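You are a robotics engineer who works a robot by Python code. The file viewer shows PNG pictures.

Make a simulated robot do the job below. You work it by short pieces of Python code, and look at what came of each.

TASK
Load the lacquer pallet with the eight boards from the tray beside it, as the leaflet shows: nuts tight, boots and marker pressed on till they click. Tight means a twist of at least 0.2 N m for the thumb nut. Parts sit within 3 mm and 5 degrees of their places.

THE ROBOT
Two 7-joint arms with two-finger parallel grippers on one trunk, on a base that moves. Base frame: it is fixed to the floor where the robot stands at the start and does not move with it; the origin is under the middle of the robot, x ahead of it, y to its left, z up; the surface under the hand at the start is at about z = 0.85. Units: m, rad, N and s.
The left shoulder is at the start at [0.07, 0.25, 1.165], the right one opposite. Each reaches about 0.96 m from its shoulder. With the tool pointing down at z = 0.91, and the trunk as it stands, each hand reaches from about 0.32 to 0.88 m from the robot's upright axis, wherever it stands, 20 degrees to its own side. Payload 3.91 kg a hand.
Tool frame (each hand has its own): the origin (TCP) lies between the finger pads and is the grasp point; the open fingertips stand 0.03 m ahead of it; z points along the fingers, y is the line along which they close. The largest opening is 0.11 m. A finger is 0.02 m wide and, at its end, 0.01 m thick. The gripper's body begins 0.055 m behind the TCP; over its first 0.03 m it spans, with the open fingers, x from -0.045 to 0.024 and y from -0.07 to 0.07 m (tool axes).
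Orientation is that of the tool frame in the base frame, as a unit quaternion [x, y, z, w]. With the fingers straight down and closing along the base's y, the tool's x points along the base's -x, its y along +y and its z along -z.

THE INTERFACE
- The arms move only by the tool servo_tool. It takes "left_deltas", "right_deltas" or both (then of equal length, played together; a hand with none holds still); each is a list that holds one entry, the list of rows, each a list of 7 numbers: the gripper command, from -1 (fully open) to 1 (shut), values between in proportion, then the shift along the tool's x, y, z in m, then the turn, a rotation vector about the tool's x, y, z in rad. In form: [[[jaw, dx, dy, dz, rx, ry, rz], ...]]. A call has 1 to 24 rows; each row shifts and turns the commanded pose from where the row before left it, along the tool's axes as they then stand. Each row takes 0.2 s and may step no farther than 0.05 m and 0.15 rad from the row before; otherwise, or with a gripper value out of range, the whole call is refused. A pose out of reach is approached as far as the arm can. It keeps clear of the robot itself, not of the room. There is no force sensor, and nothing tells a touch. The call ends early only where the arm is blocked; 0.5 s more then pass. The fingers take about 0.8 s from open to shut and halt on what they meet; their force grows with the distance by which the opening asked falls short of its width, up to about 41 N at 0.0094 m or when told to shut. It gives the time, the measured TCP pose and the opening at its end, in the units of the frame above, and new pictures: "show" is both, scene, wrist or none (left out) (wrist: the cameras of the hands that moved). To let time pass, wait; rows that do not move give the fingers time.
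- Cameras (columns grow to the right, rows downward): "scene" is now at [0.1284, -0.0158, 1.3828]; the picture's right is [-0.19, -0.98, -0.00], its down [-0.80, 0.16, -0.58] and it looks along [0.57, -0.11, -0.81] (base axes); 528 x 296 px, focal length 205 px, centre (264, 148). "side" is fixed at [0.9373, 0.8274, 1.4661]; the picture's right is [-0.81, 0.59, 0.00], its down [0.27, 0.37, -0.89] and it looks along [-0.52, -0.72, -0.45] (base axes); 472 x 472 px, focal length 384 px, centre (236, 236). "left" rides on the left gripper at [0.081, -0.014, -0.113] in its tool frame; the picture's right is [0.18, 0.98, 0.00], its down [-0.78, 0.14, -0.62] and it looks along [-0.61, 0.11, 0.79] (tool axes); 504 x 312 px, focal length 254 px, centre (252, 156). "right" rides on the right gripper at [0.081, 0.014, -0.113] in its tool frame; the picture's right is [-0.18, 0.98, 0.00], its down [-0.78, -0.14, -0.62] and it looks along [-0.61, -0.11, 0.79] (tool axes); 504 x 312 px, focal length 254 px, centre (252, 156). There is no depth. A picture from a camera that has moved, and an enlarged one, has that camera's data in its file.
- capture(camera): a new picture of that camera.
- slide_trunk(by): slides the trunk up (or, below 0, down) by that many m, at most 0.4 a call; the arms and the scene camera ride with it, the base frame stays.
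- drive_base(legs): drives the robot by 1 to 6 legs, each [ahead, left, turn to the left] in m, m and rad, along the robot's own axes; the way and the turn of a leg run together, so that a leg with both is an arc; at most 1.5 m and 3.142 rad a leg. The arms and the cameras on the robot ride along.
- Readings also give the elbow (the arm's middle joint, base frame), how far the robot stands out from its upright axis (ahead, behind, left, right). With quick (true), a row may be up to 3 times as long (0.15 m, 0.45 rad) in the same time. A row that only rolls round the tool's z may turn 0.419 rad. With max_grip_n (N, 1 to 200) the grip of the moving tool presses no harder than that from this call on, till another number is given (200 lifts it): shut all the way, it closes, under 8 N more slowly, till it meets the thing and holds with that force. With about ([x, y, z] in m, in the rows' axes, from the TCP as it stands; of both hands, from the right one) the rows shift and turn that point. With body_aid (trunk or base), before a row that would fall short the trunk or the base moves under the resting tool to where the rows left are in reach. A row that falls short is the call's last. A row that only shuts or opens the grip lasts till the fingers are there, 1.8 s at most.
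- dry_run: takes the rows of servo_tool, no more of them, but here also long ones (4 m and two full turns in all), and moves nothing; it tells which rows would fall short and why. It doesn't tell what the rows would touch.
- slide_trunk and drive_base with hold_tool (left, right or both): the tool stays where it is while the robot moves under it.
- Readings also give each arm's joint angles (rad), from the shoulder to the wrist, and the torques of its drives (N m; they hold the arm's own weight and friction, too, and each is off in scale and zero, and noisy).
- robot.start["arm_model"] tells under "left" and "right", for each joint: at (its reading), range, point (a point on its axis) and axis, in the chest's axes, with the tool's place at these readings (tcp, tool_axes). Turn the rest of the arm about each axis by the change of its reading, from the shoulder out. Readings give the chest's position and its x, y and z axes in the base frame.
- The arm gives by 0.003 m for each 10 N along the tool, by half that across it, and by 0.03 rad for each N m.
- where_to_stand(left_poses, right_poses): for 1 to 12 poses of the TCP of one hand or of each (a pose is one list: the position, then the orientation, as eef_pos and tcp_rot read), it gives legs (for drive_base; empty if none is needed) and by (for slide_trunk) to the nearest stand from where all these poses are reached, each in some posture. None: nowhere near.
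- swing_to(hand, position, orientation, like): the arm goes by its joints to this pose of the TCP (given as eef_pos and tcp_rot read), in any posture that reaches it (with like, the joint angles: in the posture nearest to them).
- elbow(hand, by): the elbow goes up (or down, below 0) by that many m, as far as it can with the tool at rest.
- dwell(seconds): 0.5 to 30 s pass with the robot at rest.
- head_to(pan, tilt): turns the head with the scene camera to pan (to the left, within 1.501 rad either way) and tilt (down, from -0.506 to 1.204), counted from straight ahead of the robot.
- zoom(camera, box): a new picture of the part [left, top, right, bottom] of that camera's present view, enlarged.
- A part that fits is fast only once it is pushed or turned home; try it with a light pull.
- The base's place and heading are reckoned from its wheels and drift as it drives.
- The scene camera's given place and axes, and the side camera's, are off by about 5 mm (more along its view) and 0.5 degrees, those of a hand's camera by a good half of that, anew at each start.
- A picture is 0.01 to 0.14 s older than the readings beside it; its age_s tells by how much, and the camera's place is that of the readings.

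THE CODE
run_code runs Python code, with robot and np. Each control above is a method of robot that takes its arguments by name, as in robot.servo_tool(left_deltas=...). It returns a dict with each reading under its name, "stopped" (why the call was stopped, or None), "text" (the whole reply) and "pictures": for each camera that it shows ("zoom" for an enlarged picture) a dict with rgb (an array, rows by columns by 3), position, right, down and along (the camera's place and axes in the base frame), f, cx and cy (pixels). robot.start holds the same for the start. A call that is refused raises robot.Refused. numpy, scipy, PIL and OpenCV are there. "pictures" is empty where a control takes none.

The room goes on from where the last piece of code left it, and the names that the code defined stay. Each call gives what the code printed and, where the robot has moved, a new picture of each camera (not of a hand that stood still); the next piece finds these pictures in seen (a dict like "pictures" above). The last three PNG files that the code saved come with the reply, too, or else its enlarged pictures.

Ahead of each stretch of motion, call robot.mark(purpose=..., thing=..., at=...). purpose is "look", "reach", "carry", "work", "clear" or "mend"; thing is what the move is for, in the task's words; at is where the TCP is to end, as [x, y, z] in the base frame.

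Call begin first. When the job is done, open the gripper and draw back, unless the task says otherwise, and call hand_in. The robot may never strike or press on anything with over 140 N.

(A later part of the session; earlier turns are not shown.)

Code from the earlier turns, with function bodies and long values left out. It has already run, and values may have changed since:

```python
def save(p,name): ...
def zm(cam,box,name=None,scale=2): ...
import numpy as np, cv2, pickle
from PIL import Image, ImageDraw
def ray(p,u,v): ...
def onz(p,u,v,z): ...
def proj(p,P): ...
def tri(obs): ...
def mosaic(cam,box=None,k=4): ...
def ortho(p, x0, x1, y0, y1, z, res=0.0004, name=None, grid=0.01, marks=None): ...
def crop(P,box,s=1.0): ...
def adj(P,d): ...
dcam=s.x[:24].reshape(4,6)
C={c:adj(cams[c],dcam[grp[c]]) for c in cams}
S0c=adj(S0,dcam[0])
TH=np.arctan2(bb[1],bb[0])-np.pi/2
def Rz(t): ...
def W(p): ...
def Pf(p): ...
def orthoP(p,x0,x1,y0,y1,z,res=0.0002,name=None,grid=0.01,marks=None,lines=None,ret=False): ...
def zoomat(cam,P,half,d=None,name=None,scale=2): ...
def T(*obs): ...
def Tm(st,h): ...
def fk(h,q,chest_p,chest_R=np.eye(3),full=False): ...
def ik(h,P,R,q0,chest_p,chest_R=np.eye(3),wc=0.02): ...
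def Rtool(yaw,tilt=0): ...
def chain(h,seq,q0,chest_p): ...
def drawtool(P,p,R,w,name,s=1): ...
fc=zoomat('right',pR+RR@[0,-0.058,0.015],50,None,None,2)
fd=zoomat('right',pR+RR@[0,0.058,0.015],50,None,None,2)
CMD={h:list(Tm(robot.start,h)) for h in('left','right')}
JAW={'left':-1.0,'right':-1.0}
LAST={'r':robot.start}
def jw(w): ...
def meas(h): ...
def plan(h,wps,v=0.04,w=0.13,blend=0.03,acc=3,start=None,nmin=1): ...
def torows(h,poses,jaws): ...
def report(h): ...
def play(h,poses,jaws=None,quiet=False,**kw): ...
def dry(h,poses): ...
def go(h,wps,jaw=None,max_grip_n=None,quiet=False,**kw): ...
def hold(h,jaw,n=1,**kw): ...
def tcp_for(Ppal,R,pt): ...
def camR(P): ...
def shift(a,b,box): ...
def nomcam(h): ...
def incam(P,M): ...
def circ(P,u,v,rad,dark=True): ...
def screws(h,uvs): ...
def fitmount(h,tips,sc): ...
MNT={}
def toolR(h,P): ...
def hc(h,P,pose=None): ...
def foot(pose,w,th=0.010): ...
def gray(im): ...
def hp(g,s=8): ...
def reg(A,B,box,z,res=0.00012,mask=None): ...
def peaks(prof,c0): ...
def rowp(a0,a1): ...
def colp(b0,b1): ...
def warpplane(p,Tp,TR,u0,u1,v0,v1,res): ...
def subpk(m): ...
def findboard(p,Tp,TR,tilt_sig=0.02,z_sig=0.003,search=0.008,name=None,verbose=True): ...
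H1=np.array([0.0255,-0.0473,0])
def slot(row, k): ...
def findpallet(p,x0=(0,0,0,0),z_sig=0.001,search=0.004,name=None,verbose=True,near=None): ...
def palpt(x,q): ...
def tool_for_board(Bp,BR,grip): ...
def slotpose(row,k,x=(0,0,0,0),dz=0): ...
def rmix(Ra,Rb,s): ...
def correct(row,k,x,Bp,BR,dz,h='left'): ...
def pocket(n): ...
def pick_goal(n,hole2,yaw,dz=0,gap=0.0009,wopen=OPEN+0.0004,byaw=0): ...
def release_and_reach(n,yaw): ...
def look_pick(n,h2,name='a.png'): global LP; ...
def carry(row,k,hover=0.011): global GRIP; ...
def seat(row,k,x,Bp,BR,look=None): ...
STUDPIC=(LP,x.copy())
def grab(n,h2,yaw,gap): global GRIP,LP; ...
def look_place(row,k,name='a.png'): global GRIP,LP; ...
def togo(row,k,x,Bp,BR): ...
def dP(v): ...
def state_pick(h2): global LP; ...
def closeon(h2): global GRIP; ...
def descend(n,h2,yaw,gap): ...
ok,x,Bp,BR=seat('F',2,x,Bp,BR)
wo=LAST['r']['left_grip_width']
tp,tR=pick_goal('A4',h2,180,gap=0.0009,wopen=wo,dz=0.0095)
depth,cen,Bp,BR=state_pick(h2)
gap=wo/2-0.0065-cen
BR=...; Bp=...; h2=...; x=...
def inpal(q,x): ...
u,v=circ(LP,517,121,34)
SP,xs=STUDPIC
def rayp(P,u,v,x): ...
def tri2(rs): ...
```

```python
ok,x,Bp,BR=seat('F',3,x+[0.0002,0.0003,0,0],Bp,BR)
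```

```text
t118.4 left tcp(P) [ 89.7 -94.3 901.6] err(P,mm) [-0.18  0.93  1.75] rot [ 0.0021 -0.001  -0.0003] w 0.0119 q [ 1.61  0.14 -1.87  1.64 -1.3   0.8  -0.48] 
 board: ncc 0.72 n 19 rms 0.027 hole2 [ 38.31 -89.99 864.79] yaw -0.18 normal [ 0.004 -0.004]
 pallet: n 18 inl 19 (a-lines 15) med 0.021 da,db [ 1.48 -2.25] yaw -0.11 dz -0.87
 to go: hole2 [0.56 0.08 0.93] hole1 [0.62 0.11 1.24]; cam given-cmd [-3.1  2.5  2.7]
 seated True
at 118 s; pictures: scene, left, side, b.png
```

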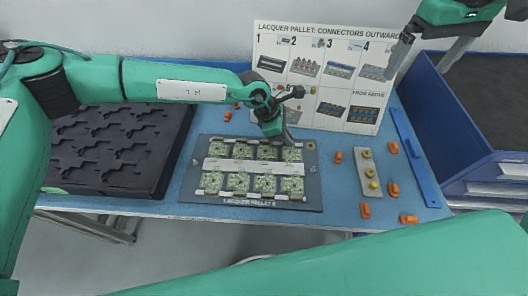

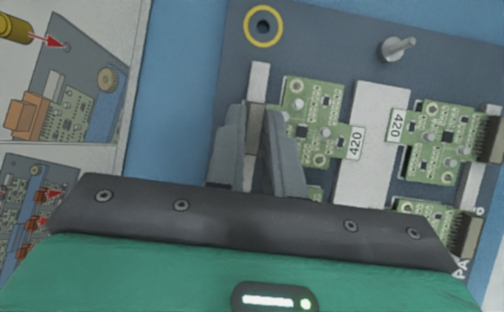

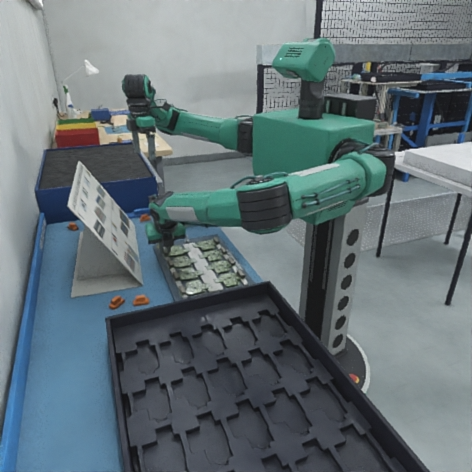

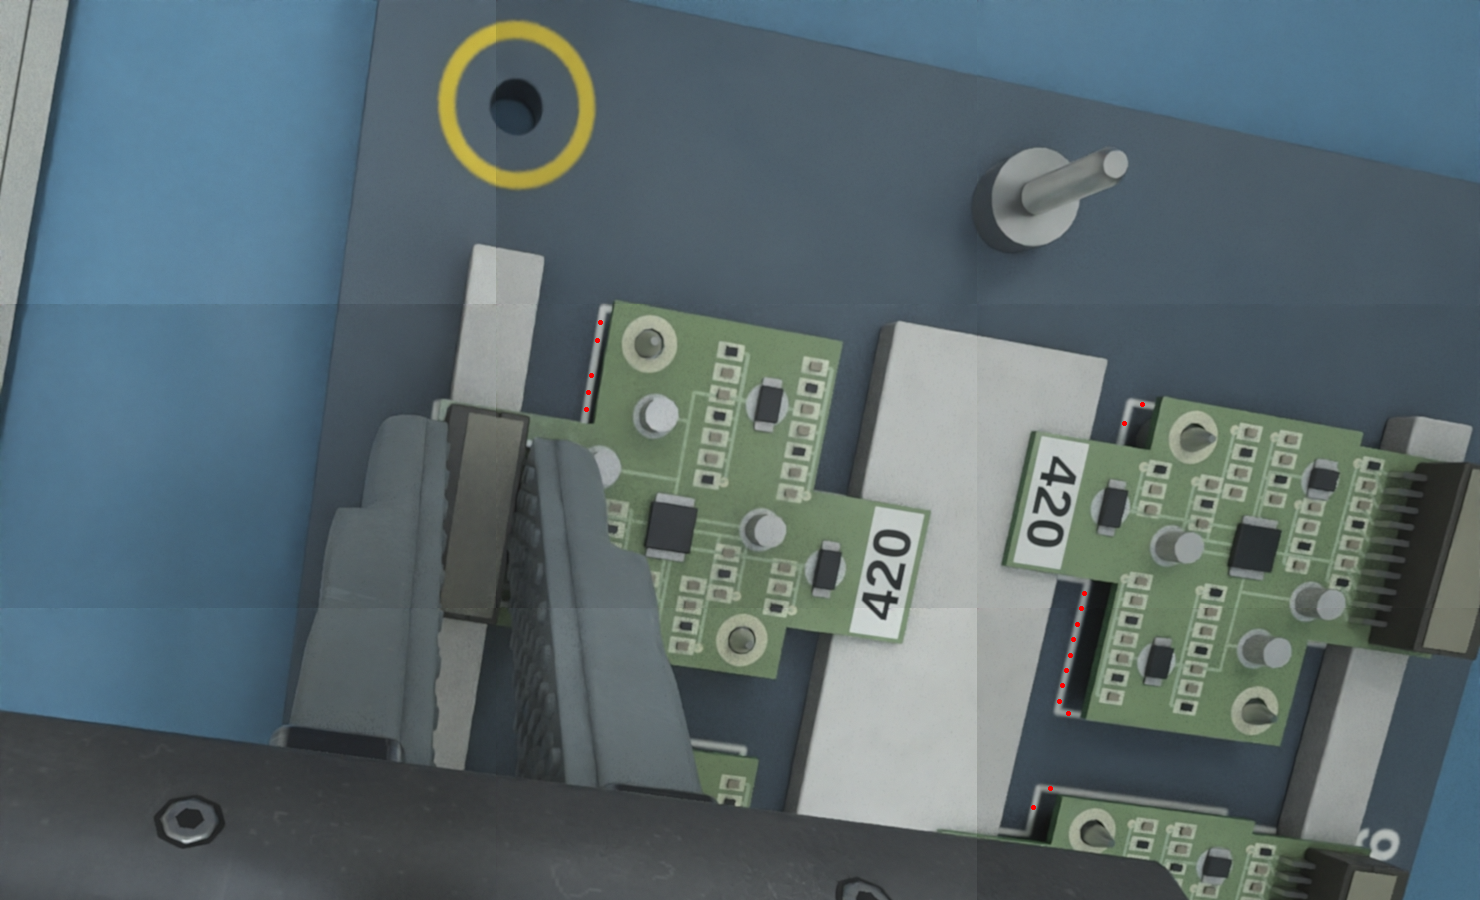

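```python
orthoP(S0c,-0.13,0.33,-0.58,-0.2,0.856,res=0.0004,name='a.png',grid=0.02);
S1=adj(mosaic('scene',[230,0,528,160],k=4),dcam[0]);save(S1,'b.png')
D1=adj(mosaic('side',[20,130,230,320],k=5),dcam[1]);save(D1,'c.png')
```

```text
at 118 s; pictures: a.png, b.png, c.png
```

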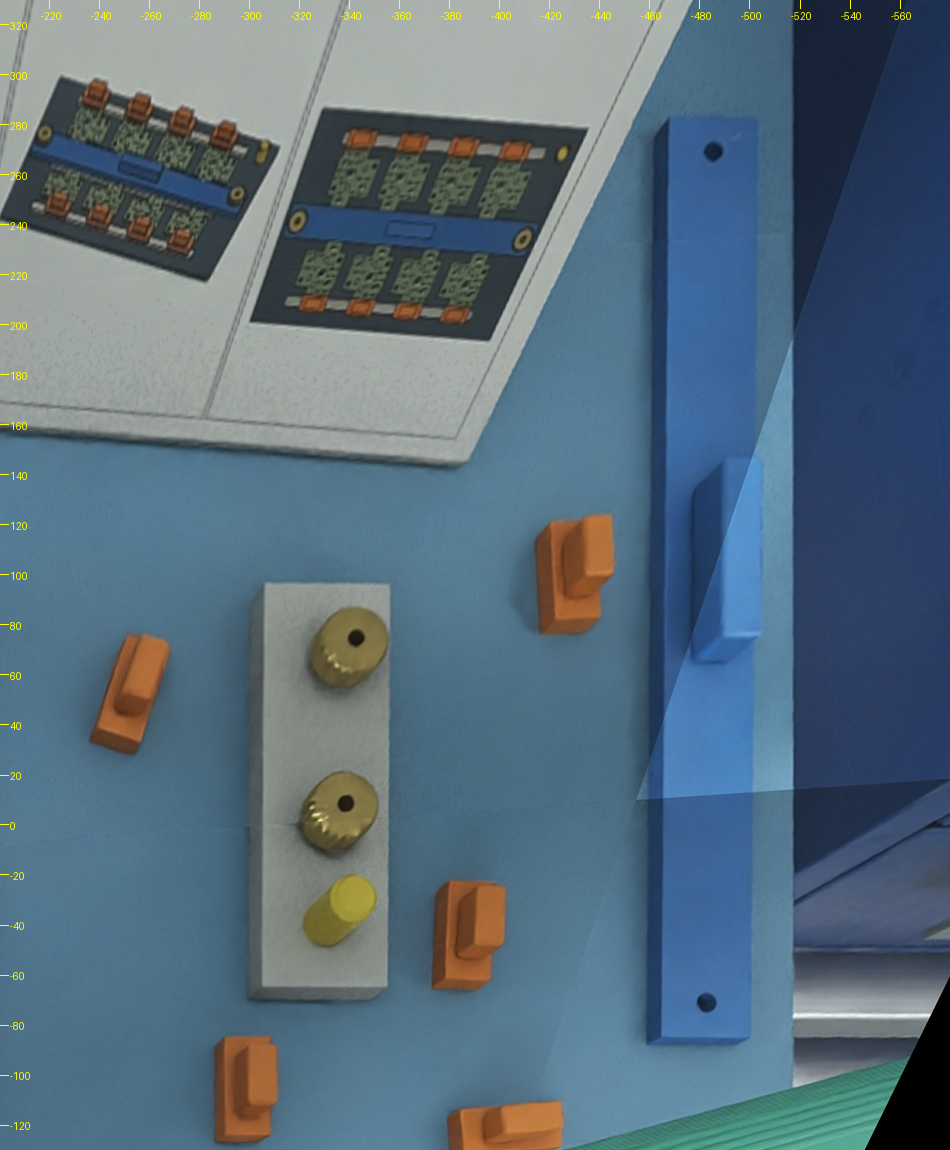

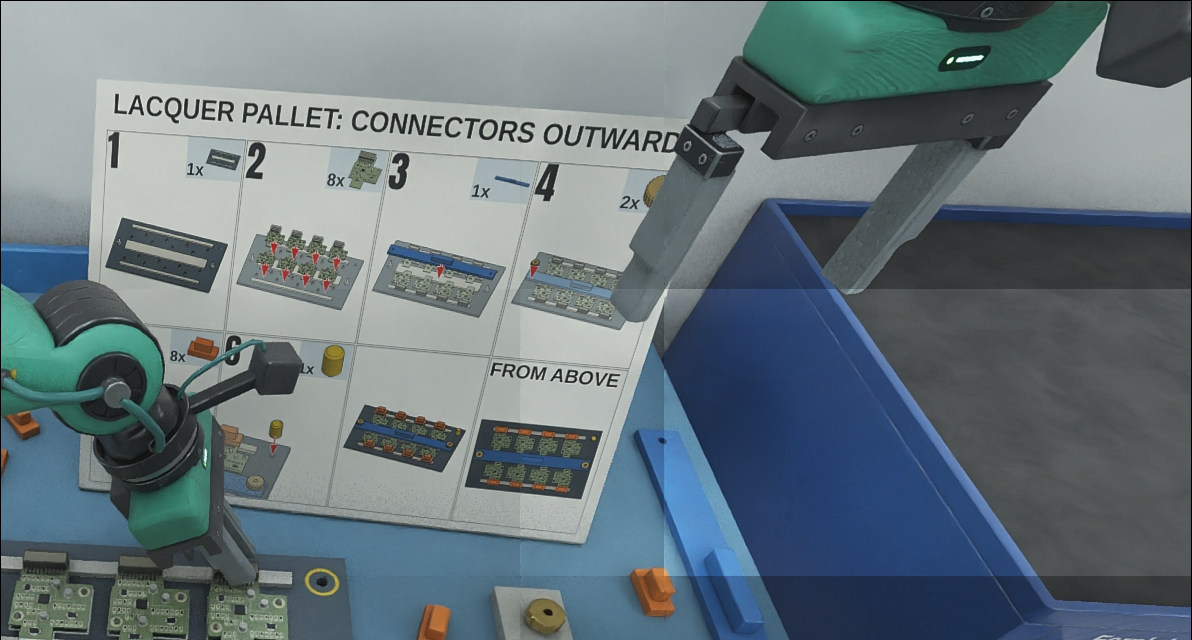

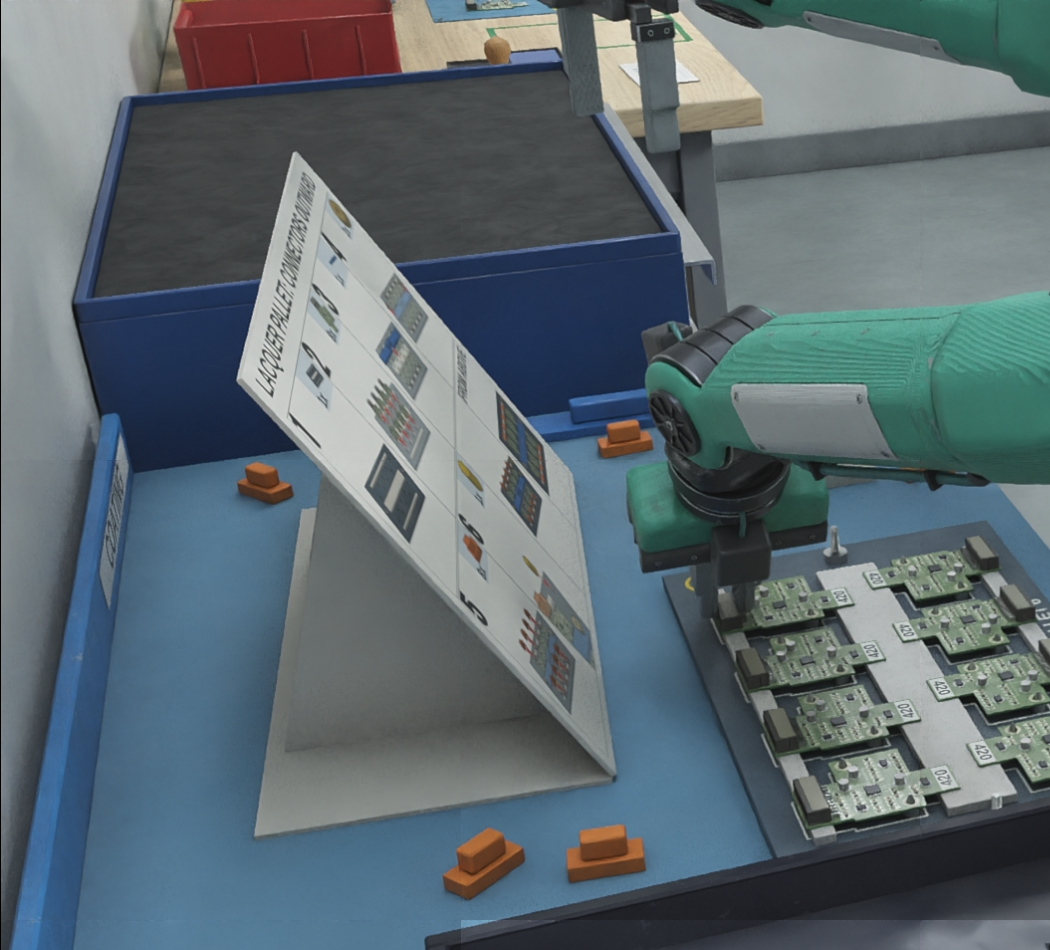

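```python
Sa=C['Sa'];Dd=C['D'];Rr=C['R']
print('leaflet TL',T((S1,97,80),(D1,238,379)))
print('leaflet BL',T((S1,79,489),(D1,615,777)))
print('leaflet BR',T((S1,583,543),(Rr,452,263)))
o,d=ray(D1,295,152)
for z in (1.04,1.05,1.06,1.07): print('leaflet TR',Pf(onz(D1,295,152,z)))
print('base BL',Pf(onz(D1,255,836,0.85)),'base BR',Pf(onz(D1,302,509,0.853)))
print('cab top far',T((S1,768,199),(D1,76,303)))
print('cab top near',T((S1,1050,612),(D1,679,234)))
print('handle far-left top',T((Sa,1195,287),(Dd,371,101),(Rr,211,218)))
print('handle near-left top',T((Sa,1235,379),(Dd,459,94)))
print('bar holes',Pf(onz(Sa,*circ(Sa,1318,609,12),0.856)),Pf(onz(Sa,*circ(Sa,1128,151,9),0.856)))
print('hidden boot',T((Rr,335,672),(Dd,61,169)))
z1=zoomat('side',W([0.0,-0.35,0.87]),28,dcam[1],'a.png',2.4)
z2=zoomat('scene',W([0.0,-0.35,0.87]),42,dcam[0],'b.png',2.4)
z3=zoomat('right',W([0.07,-0.38,0.87]),70,dcam[3],'c.png',2.4)
```

```text
leaflet TL (array([ 332.1,   18.8, 1113.7]), [0.4, 0.4])
leaflet BL (array([181. ,  30.5, 852.1]), [0.5, 0.5])
leaflet BR (array([ 149.1, -389.3,  851. ]), [0.7, 0.7])
leaflet TR [ 0.3057 -0.6811  1.04  ]
leaflet TR [ 0.3047 -0.6427  1.05  ]
leaflet TR [ 0.3037 -0.6042  1.06  ]
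leaflet TR [ 0.3027 -0.5658  1.07  ]
base BL [0.3727 0.013  0.85  ] base BR [ 0.339  -0.3984  0.853 ]
cab top far (array([ 476.7, -584.5,  966.8]), [0.7, 0.7])
cab top near (array([  18.7, -585.6,  965.4]), [0.6, 0.6])
handle far-left top (array([ 132.1, -476.8,  874. ]), [1.2, 1.8, 0.6])
handle near-left top (array([  64.3, -478.9,  870.2]), [0.2, 0.2])
bar holes [-0.0712 -0.4827  0.856 ] [ 0.2694 -0.4854  0.856 ]
hidden boot (array([ 363. , -451.3,  865. ]), [1.7, 1.7])
at 118 s; pictures: a.png, b.png, c.png
```

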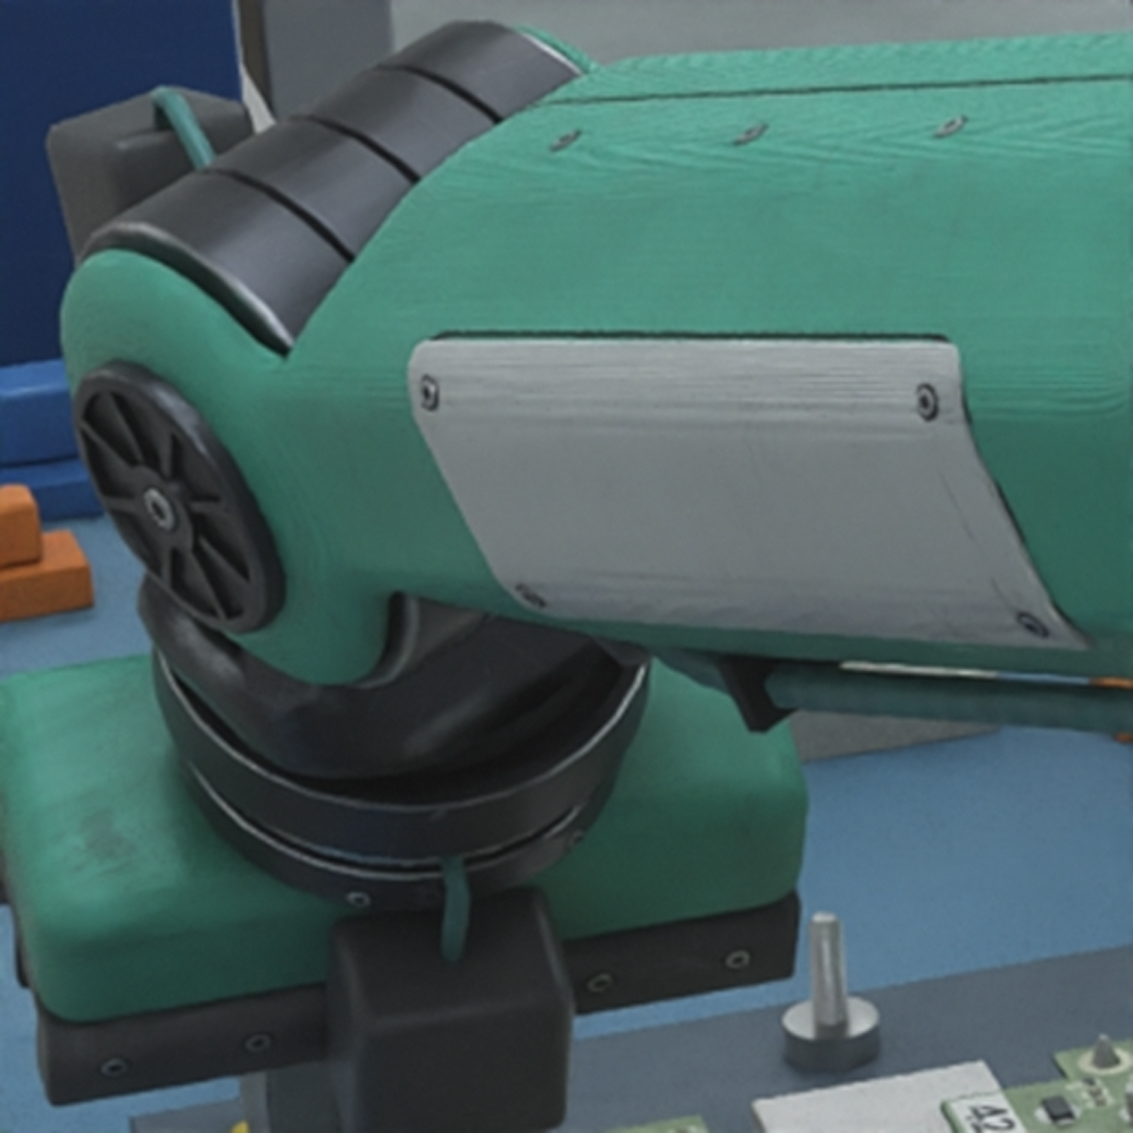

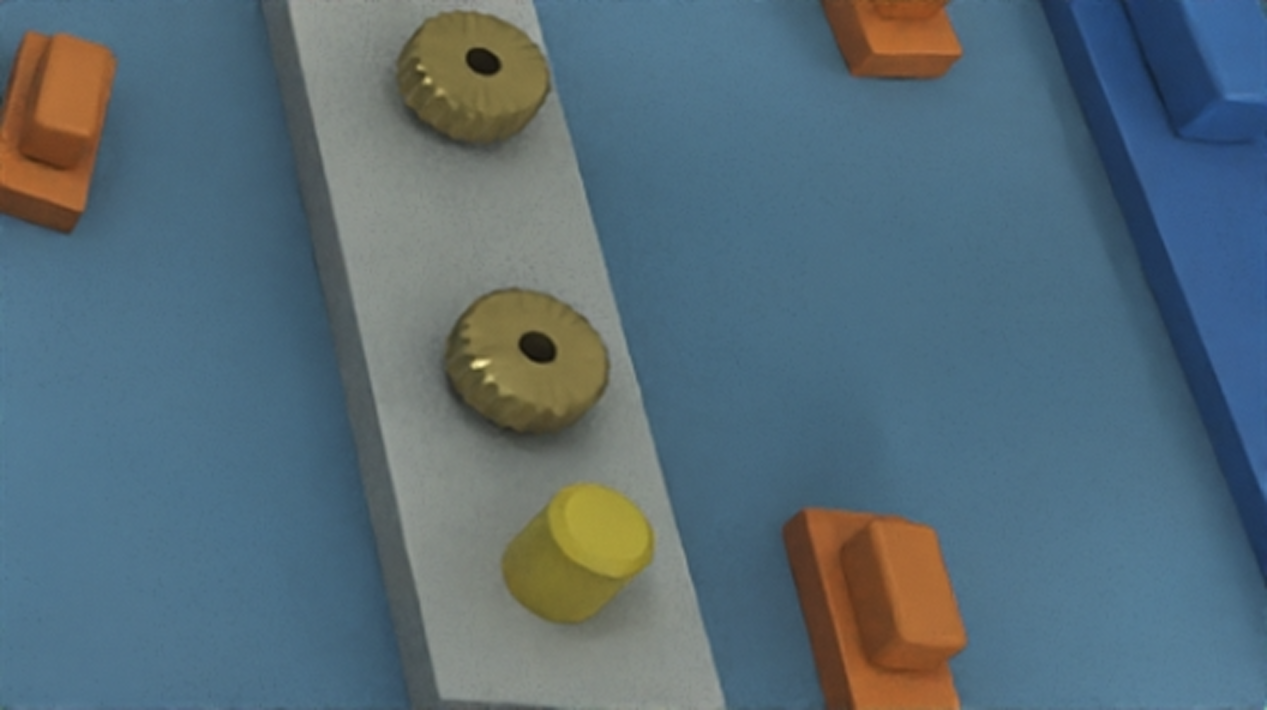

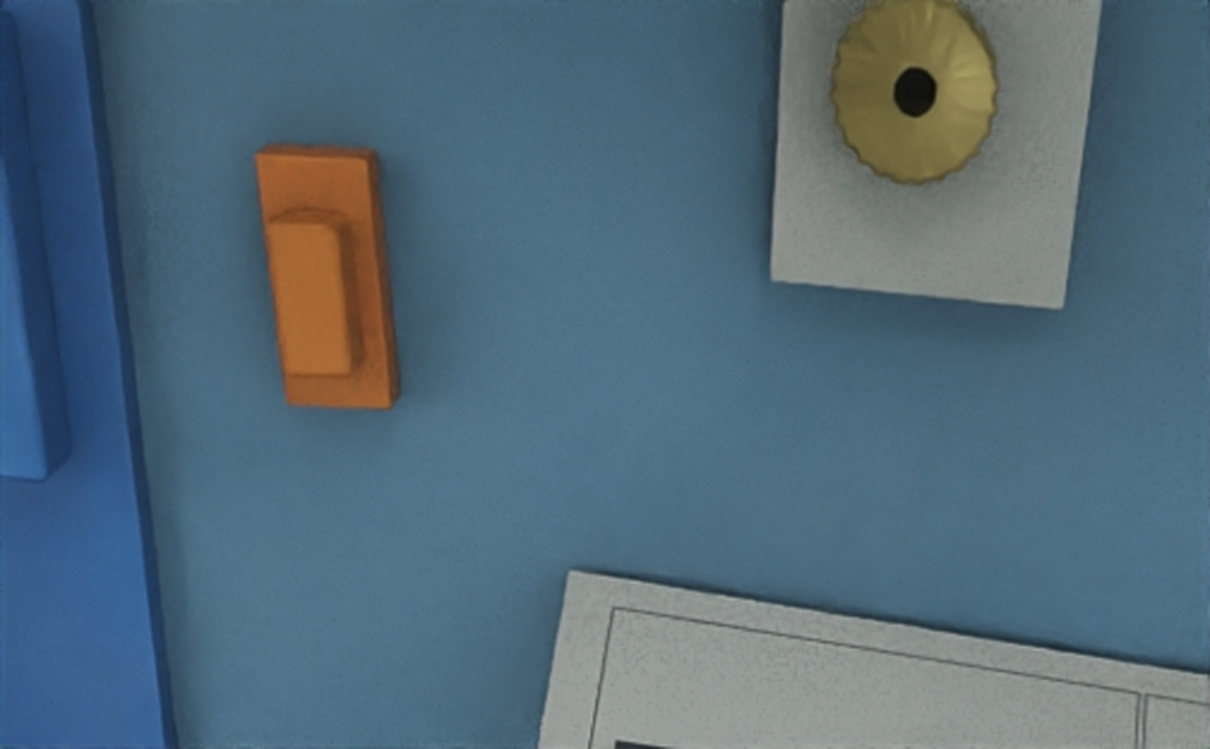

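```python
def play2(pl,jl,pr,jr,**kw):
    n=max(len(pl),len(pr));pl=pl+[pl[-1]]*(n-len(pl));pr=pr+[pr[-1]]*(n-len(pr))
    jl=[jl]*n if np.isscalar(jl) else list(jl)+[jl[-1]]*(n-len(jl));jr=[jr]*n if np.isscalar(jr) else list(jr)+[jr[-1]]*(n-len(jr))
    rl=torows('left',pl,jl);rr=torows('right',pr,jr)
    nch=int(np.ceil(n/24));sz=int(np.ceil(n/nch))
    for i in range(0,n,sz):
        r=robot.servo_tool(left_deltas=[rl[i:i+sz]],right_deltas=[rr[i:i+sz]],**kw);LAST['r']=r;e=min(i+sz,n)-1
        CMD['left']=[np.array(pl[e][0]),pl[e][1]];CMD['right']=[np.array(pr[e][0]),pr[e][1]];JAW['left']=jl[e];JAW['right']=jr[e]
        if r['stopped']: print(r['text']);raise RuntimeError('stopped')
    report('left');report('right');return r
TIP=np.array([0,0,0.03])
p,R=CMD['left'];RLp=Rtool(0,0);PARK=W([0.04,0.38,1.04])
pl=plan('left',[(p+[0,0,0.05],R),(W([0.05,0.12,1.02]),rmix(R,RLp,0.45)),(PARK,RLp)],blend=0.03,acc=4)
Rb=Rtool(-0.45,0);tb=tcp_for([0.099,-0.484,0.872+0.02],Rb,TIP)
pr=plan('right',[(tb+[0,0,0.12],Rb),(tb,Rb)],v=0.03,blend=0.05,acc=4)
print(len(pl),len(pr),dry('left',pl),dry('right',pr))
robot.mark(purpose='clear',thing='board',at=list(PARK))
hold('left',jw(0.018),quiet=True)
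robot.mark(purpose='reach',thing='bar',at=list(tb))
play2(pl,[jw(0.018)]*5+[jw(0.03)],pr,jw(0.03))
g1r=zoomat('right',robot.capture(camera='right')['pictures']['right']['position']+Rb@(np.array([0,0,0.02])-nomcam('right')['position']),55,None,None,2.5);save(g1r,'a.png')
Image.fromarray(np.vstack([fc['rgb'],fd['rgb']])).save('b.png')
wr=LAST['r']['right_grip_width']
```

```text
18 14 every row is in reach every row is in reach
t124.0 left tcp(P) [  37.6  380.8 1041.3] err(P,mm) [-2.39  0.79  1.3 ] rot [-0.0062  0.0012 -0.0005] w 0.0300 q [ 1.84  0.99 -1.75  1.82 -1.41  1.58 -2.59] 
t124.0 right tcp(P) [  98.6 -483.2  924.4] err(P,mm) [-0.44  0.84  2.4 ] rot [ 0.      0.     -0.0006] w 0.0303 q [ 1.24  1.67 -1.4   2.04 -1.62  1.41 -2.49]
at 124 s; pictures: scene, right, left, side, a.png, b.png
```

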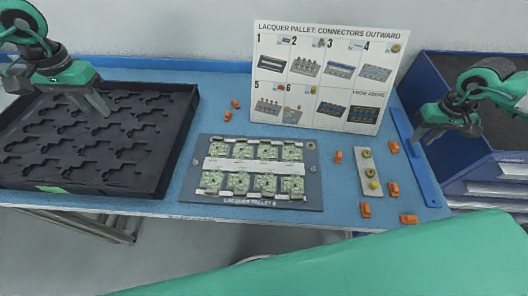

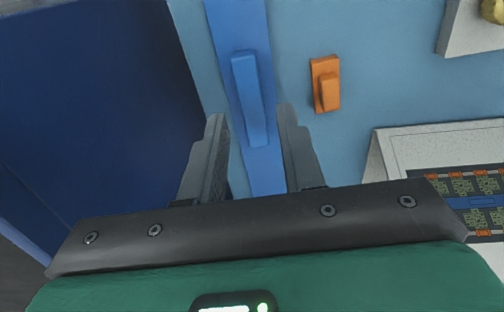

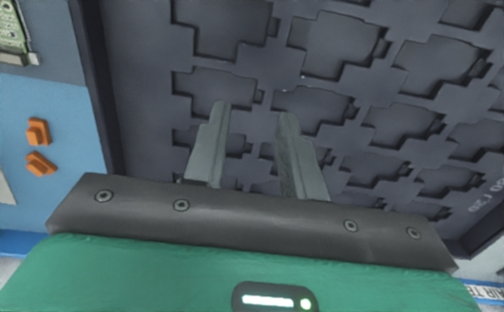

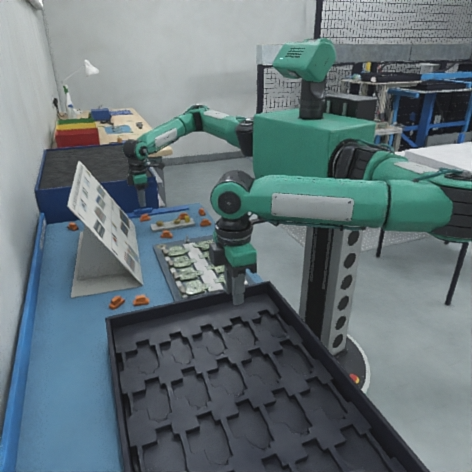

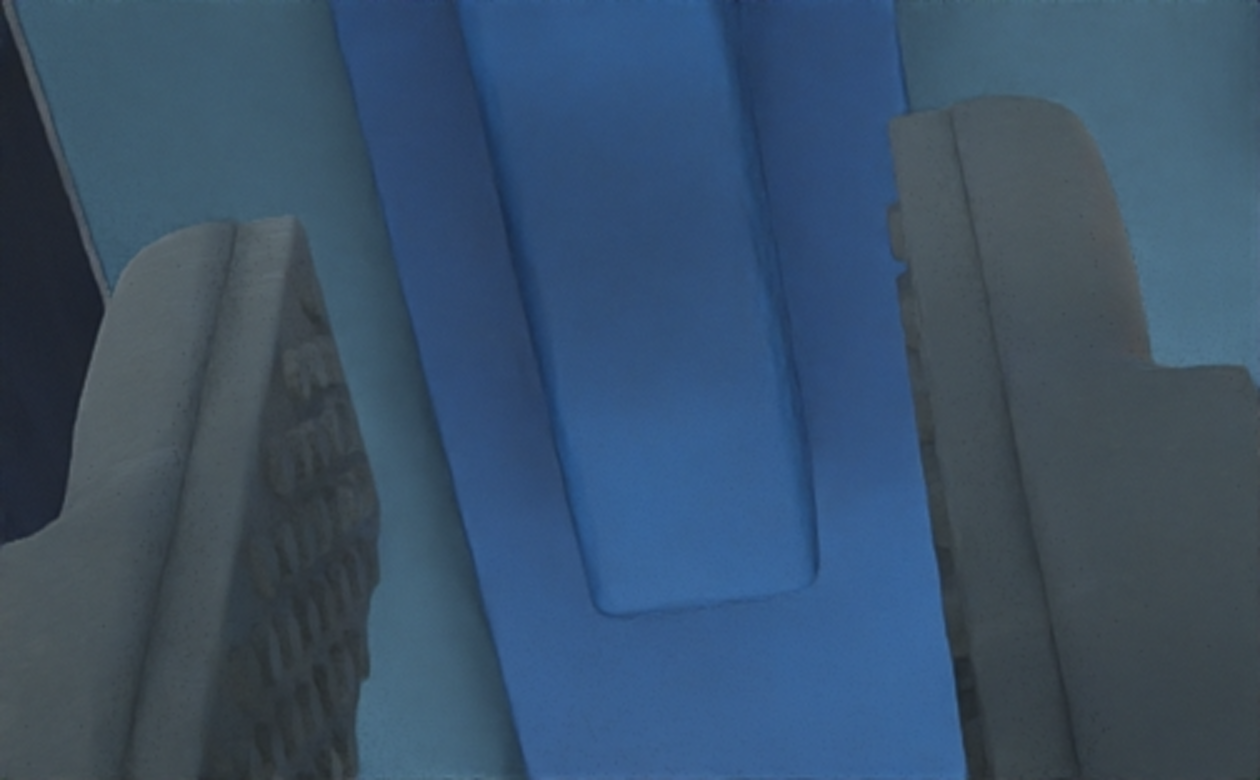

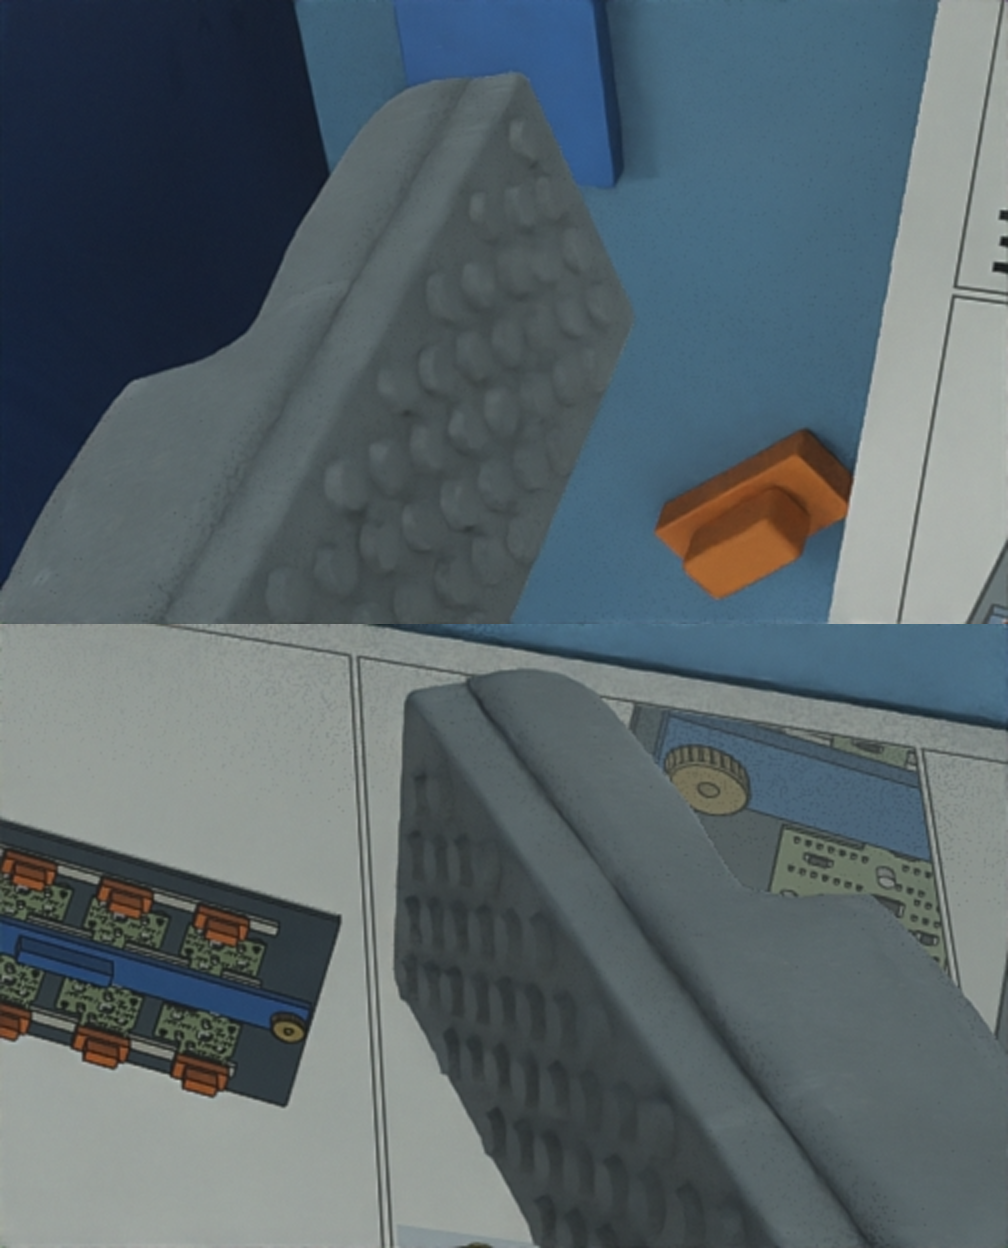

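```python
scR,im=screws('right',[(91,238),(155,230),(328,210),(407,201)]);Image.fromarray(im).resize((1360,300)).save('c.png')
tipsR=[(fc,522,73,1,-1,.1099),(fc,633,318,-1,-1,.1099),(fd,408,694-624,1,1,.1099),(fd,394,975-624,-1,1,.1099),(g1r,297,215,1,-1,wr),(g1r,380,505,-1,-1,wr),(g1r,890,120,1,1,wr)]
MNT['right'],xm=fitmount('right',tipsR,scR[1:])
P=hc('right',mosaic('right',[180,0,380,200],k=5));BARP0=P
A=orthoP(P,0.03,0.2,-0.52,-0.41,0.871,res=0.0002,ret=True,lines=foot(P['tool'],wr))
B=orthoP(P,0.03,0.2,-0.52,-0.41,0.856,res=0.0002,ret=True)
Image.fromarray(np.hstack([A,B])).save('a.png')
S2=adj(mosaic('scene',[170,120,340,220],k=6),dcam[0])
xs=findpallet(S2);orthoP(S2,-0.12,0.12,-0.2,0.2,0.8666,res=0.0003,name='b.png')
for row in 'FN':
    for k in range(4):
        Sp,SR=slotpose(row,k,xs);Bp,BR=findboard(S2,Sp,SR,tilt_sig=0.02,z_sig=0.0003,search=0.002,verbose=False)
        print(row,k,np.round((Bp-Sp)@Rz(TH)*1000,2),np.round((Bp+BR@H1-Sp-SR@H1)@Rz(TH)*1000,2))
```

```text
[-0.0005  0.0003  0.0027  0.0011  0.0004 -0.0002  0.0009  0.0096  0.0297  0.0239 -0.0646 -0.0249  0.0251  0.0457  0.04  ] 
 [-0.3  0.1  1.4  0.3  0.1 -0.1  0.3  0.1 -0.2 -0.1 -0.5  0.2 -0.2  0.1 -0.8 -0.2 -0.1  0.2  0.4  0.1  0.2 -0.4  0.4  0.  -0.   0.   0.4 -0.  -0.3 -0.  -0.1]
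 pallet: n 33 inl 25 (a-lines 28) med 0.068 da,db [0.87 0.16] yaw -0.04 dz -1.63
F 0 [ 0.14  0.45 -0.1 ] [ 0.33  0.56 -0.09]
F 1 [-0.12 -0.16 -0.15] [-0.2 -0.2 -0.1]
F 2 [-0.06 -0.47 -0.04] [-0.02 -0.44 -0.06]
F 3 [ 0.18 -0.83 -0.57] [ 0.15 -0.85 -0.44]
N 0 [-0.36  0.3  -0.01] [-0.61  0.16  0.14]
N 1 [ 0.33 -0.58  0.12] [ 0.17 -0.66  0.19]
N 2 [ 0.3  -0.81 -0.04] [ 0.26 -0.83  0.  ]
N 3 [-0.54 -1.04 -0.11] [-0.69 -1.12  0.05]
at 124 s; pictures: c.png, a.png, b.png
```

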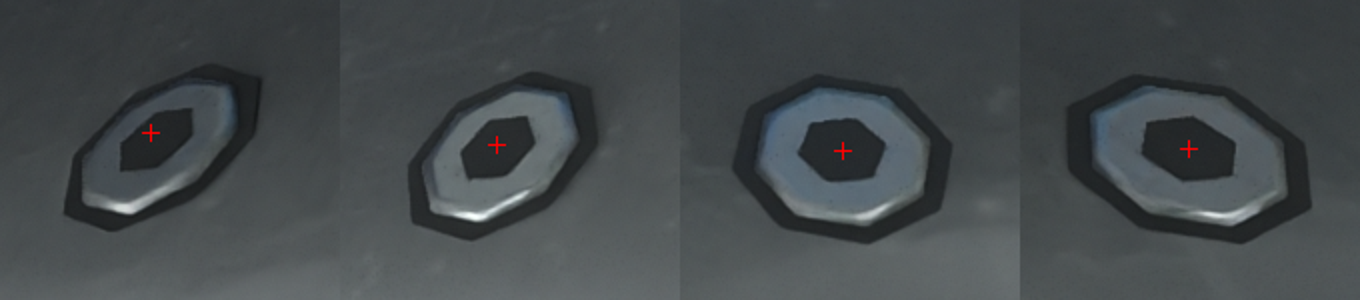

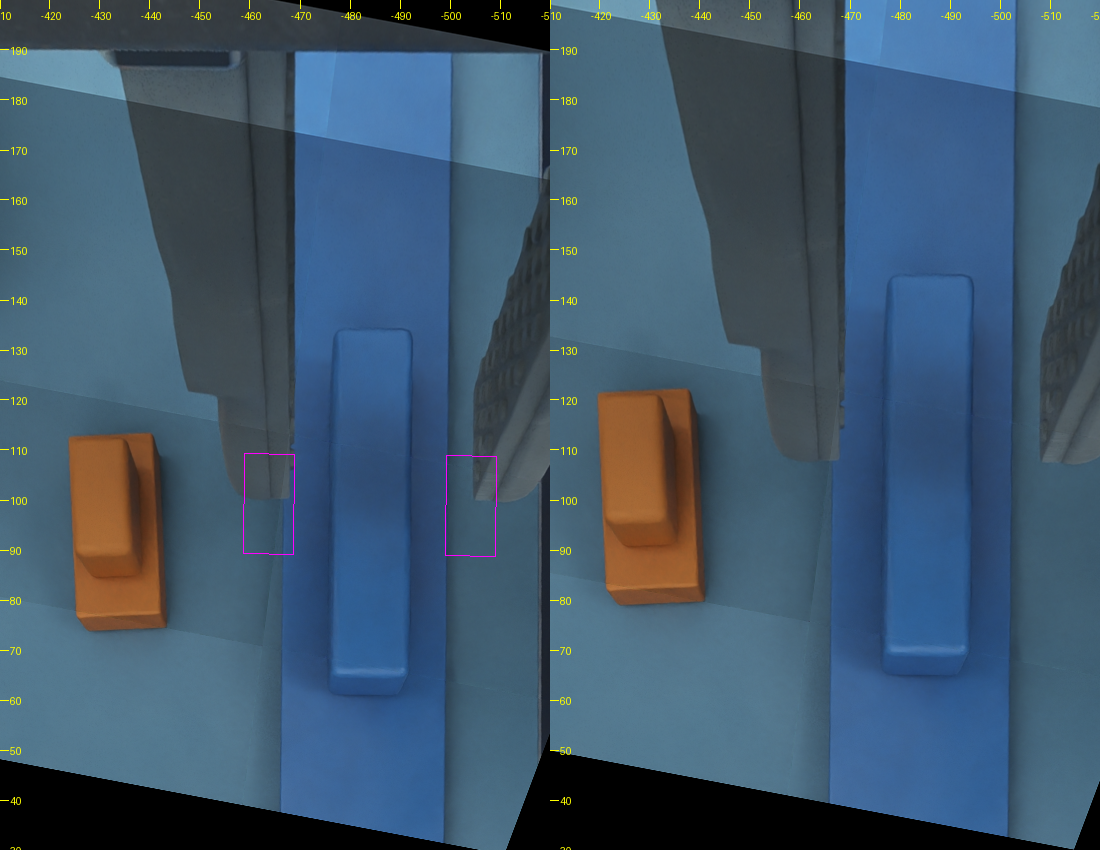

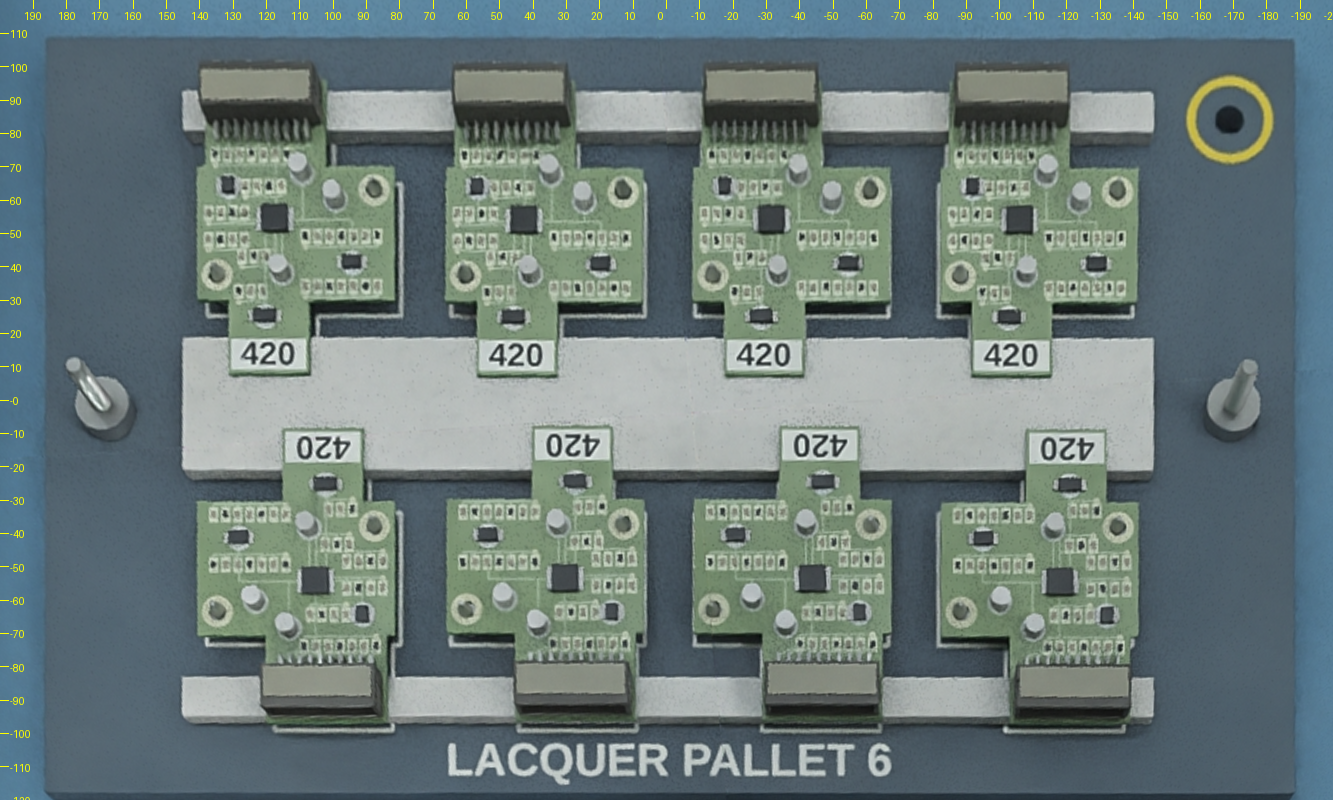

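```python
tb=tcp_for([0.0998,-0.484,0.858],Rb,TIP)
robot.mark(purpose='reach',thing='bar',at=list(tb))
go('right',[(tb,Rb)],v=0.012,acc=2.5)
hold('right',1.0,max_grip_n=41)
P=hc('right',mosaic('right',[180,0,380,200],k=5));BARP1=P
A=orthoP(P,0.03,0.2,-0.52,-0.45,0.8695,res=0.0002,ret=True);B=orthoP(P,0.03,0.2,-0.52,-0.45,0.8545,res=0.0002,ret=True)
Image.fromarray(np.hstack([A,B])).save('a.png')
S3=adj(mosaic('scene',[380,95,460,215],k=6),dcam[0]);save(S3,'b.png')
robot.mark(purpose='carry',thing='bar',at=list(tb+[0,0,0.06]))
go('right',[(tb+[0,0,0.06],Rb)],v=0.015,acc=3)
P=hc('right',mosaic('right',[180,0,380,200],k=5));BARP2=P
A=orthoP(P,0.03,0.2,-0.52,-0.45,0.8695+0.06,res=0.0002,ret=True);B=orthoP(P,0.03,0.2,-0.52,-0.45,0.8545+0.06,res=0.0002,ret=True)
Image.fromarray(np.hstack([A,B])).save('c.png')
```

```text
t125.5 right tcp(P) [  98.4 -485.6  889.8] err(P,mm) [-1.41 -1.59  1.8 ] rot [ 0.      0.     -0.0006] w 0.0303 q [ 1.19  1.65 -1.44  2.02 -1.66  1.32 -2.49] 
t126.5 right tcp(P) [  98.5 -485.9  889.7] err(P,mm) [-1.33 -1.88  1.7 ] rot [ 0.      0.     -0.0006] w 0.0155 q [ 1.19  1.65 -1.44  2.02 -1.66  1.33 -2.49] 
t128.2 right tcp(P) [  97.7 -485.   949. ] err(P,mm) [-2.08 -1.04  1.  ] rot [ 0.      0.     -0.0006] w 0.0156 q [ 1.24  1.68 -1.34  2.05 -1.58  1.47 -2.5 ]
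at 128 s; pictures: scene, right, side, a.png, b.png, c.png
```

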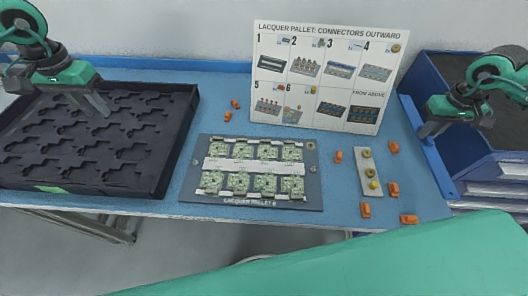

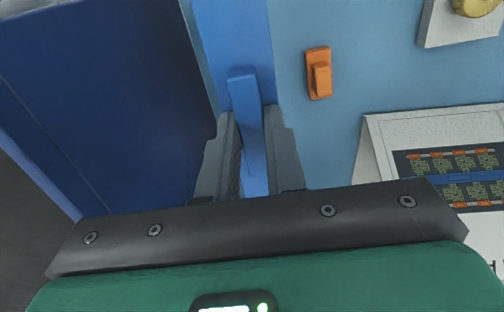

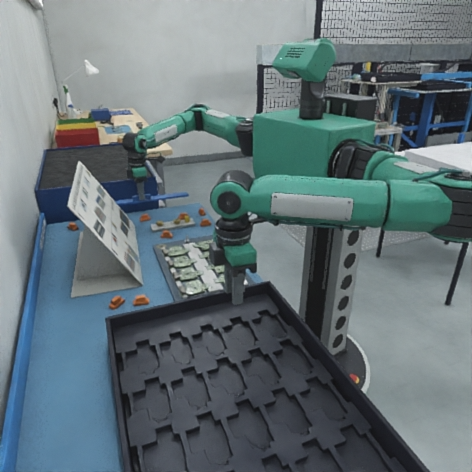

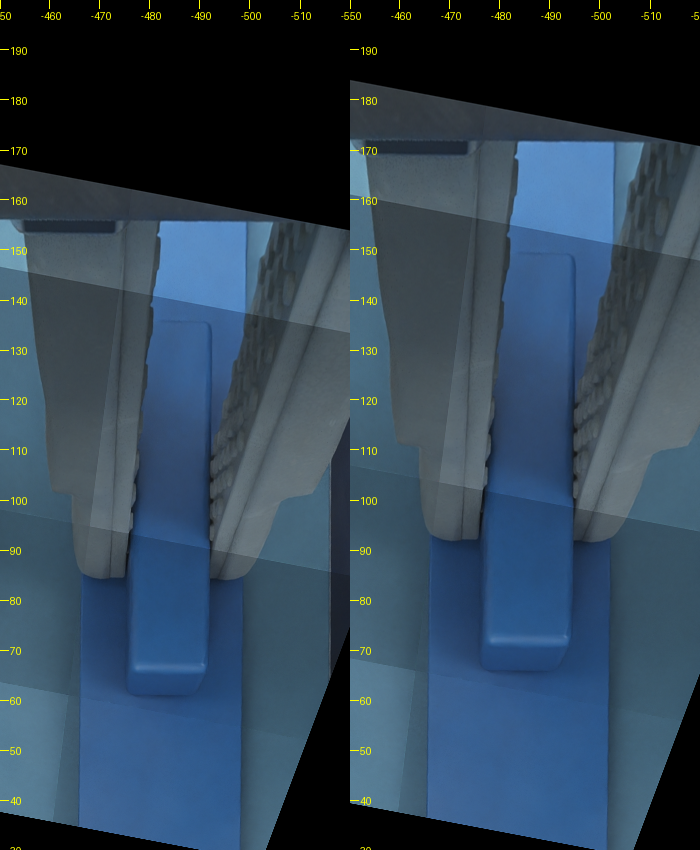

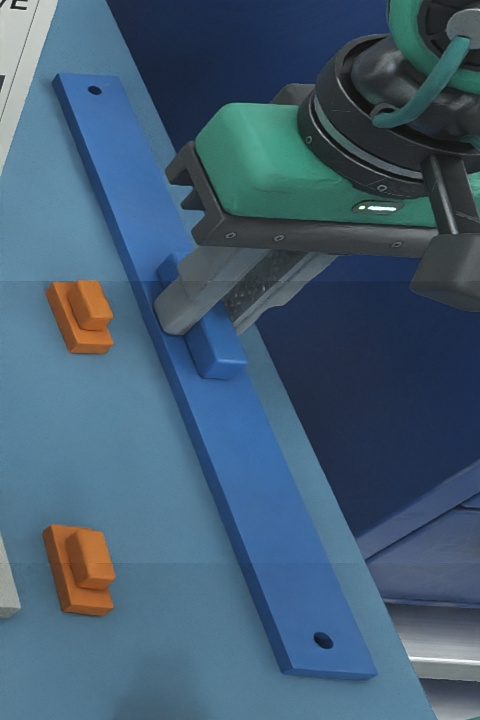

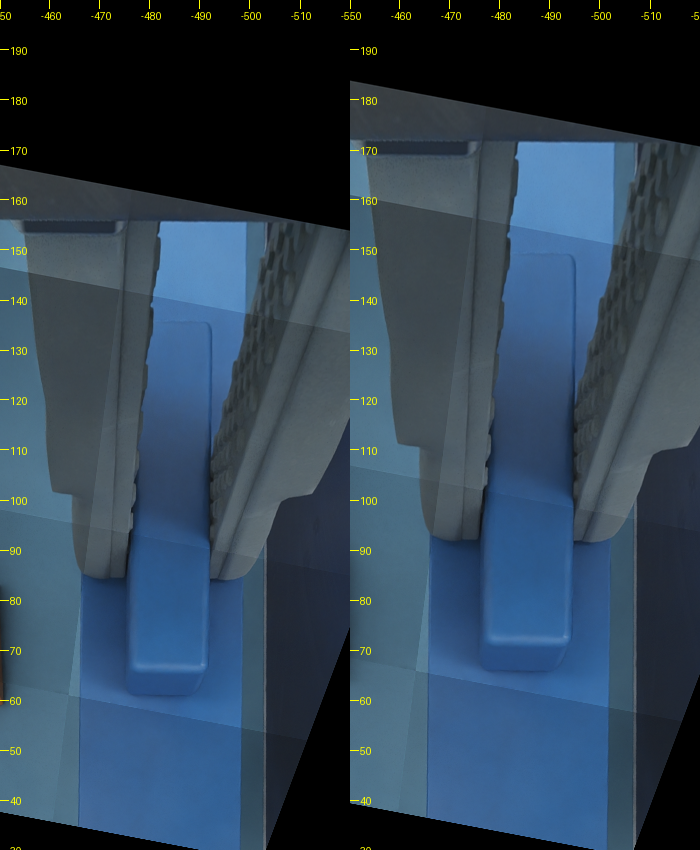

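```python
LF=np.array([[.181,.0305,.852],[.149,-.3893,.851],[.300,-.401,1.1137],[.332,.0188,1.1137]])
def d_leaf(Q):
    Q=np.atleast_2d(Q);e1=LF[1]-LF[0];e2=LF[3]-LF[0]
    s=np.clip((Q-LF[0])@e1/(e1@e1),0,1);t=np.clip((Q-LF[0])@e2/(e2@e2),0,1)
    return np.linalg.norm(Q-LF[0]-s[:,None]*e1-t[:,None]*e2,axis=1)
def d_box(Q,lo,hi): Q=np.atleast_2d(Q);return np.linalg.norm(np.maximum(0,np.maximum(np.array(lo)-Q,Q-np.array(hi))),axis=1)
def boxpts(lo,hi,st=0.012):
    ax=[np.linspace(l,h,max(2,int((h-l)/st)+1)) for l,h in zip(lo,hi)];return np.stack(np.meshgrid(*ax),-1).reshape(-1,3)
def handpts(h,w):
    s=-1 if h=='left' else 1
    return np.vstack([boxpts([-.011,-w/2-.014,-.055],[.011,w/2+.014,.03],.008),boxpts([-.03,-.072,-.115],[.026,.072,-.055]),boxpts([-.078,-.027,-.125],[-.02,.027,-.06]),boxpts([.06,s*.014-.022,-.15],[.11,s*.014+.022,-.10]),boxpts([-.04,-.04,-.235],[.04,.04,-.115],.02)])
def clear(h,poses,w,extra=None):
    H=handpts(h,w)
    if extra is not None: H=np.vstack([H,extra])
    out=[]
    for p,R in poses:
        Q=Pf(p+H@R.T);out.append([d_leaf(Q).min(),d_box(Q,[0.0,-1.2,0],[.48,-.583,.967]).min(),d_box(Q,[-.125,.215,0],[.29,.8,.917]).min()])
    return np.round(np.min(out,0)*1000)
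BARPTS=boxpts([-.186,-.018,.033],[.186,.018,.04])
p,R=CMD['right'];z=p[2]
Rf=Rtool(-90,0);tf=tcp_for([0,0.001,0.898],Rf,TIP)
wps=[(W([0.05,-0.43,z+0.005]),Rtool(-32,0)),(W([0.0,-0.27,z+0.005]),Rtool(-72,0)),(W([0,-0.08,z+0.003]),Rf),(W([0,0.001,z]),Rf),(tf,Rf)]
ps=plan('right',wps,v=0.035,w=0.11,blend=0.02,acc=4)
print(len(ps),dry('right',ps),clear('right',ps,0.016,BARPTS))
```

```text
24 every row is in reach [74. 41. 28.]
at 128 s; pictures: scene, side
```

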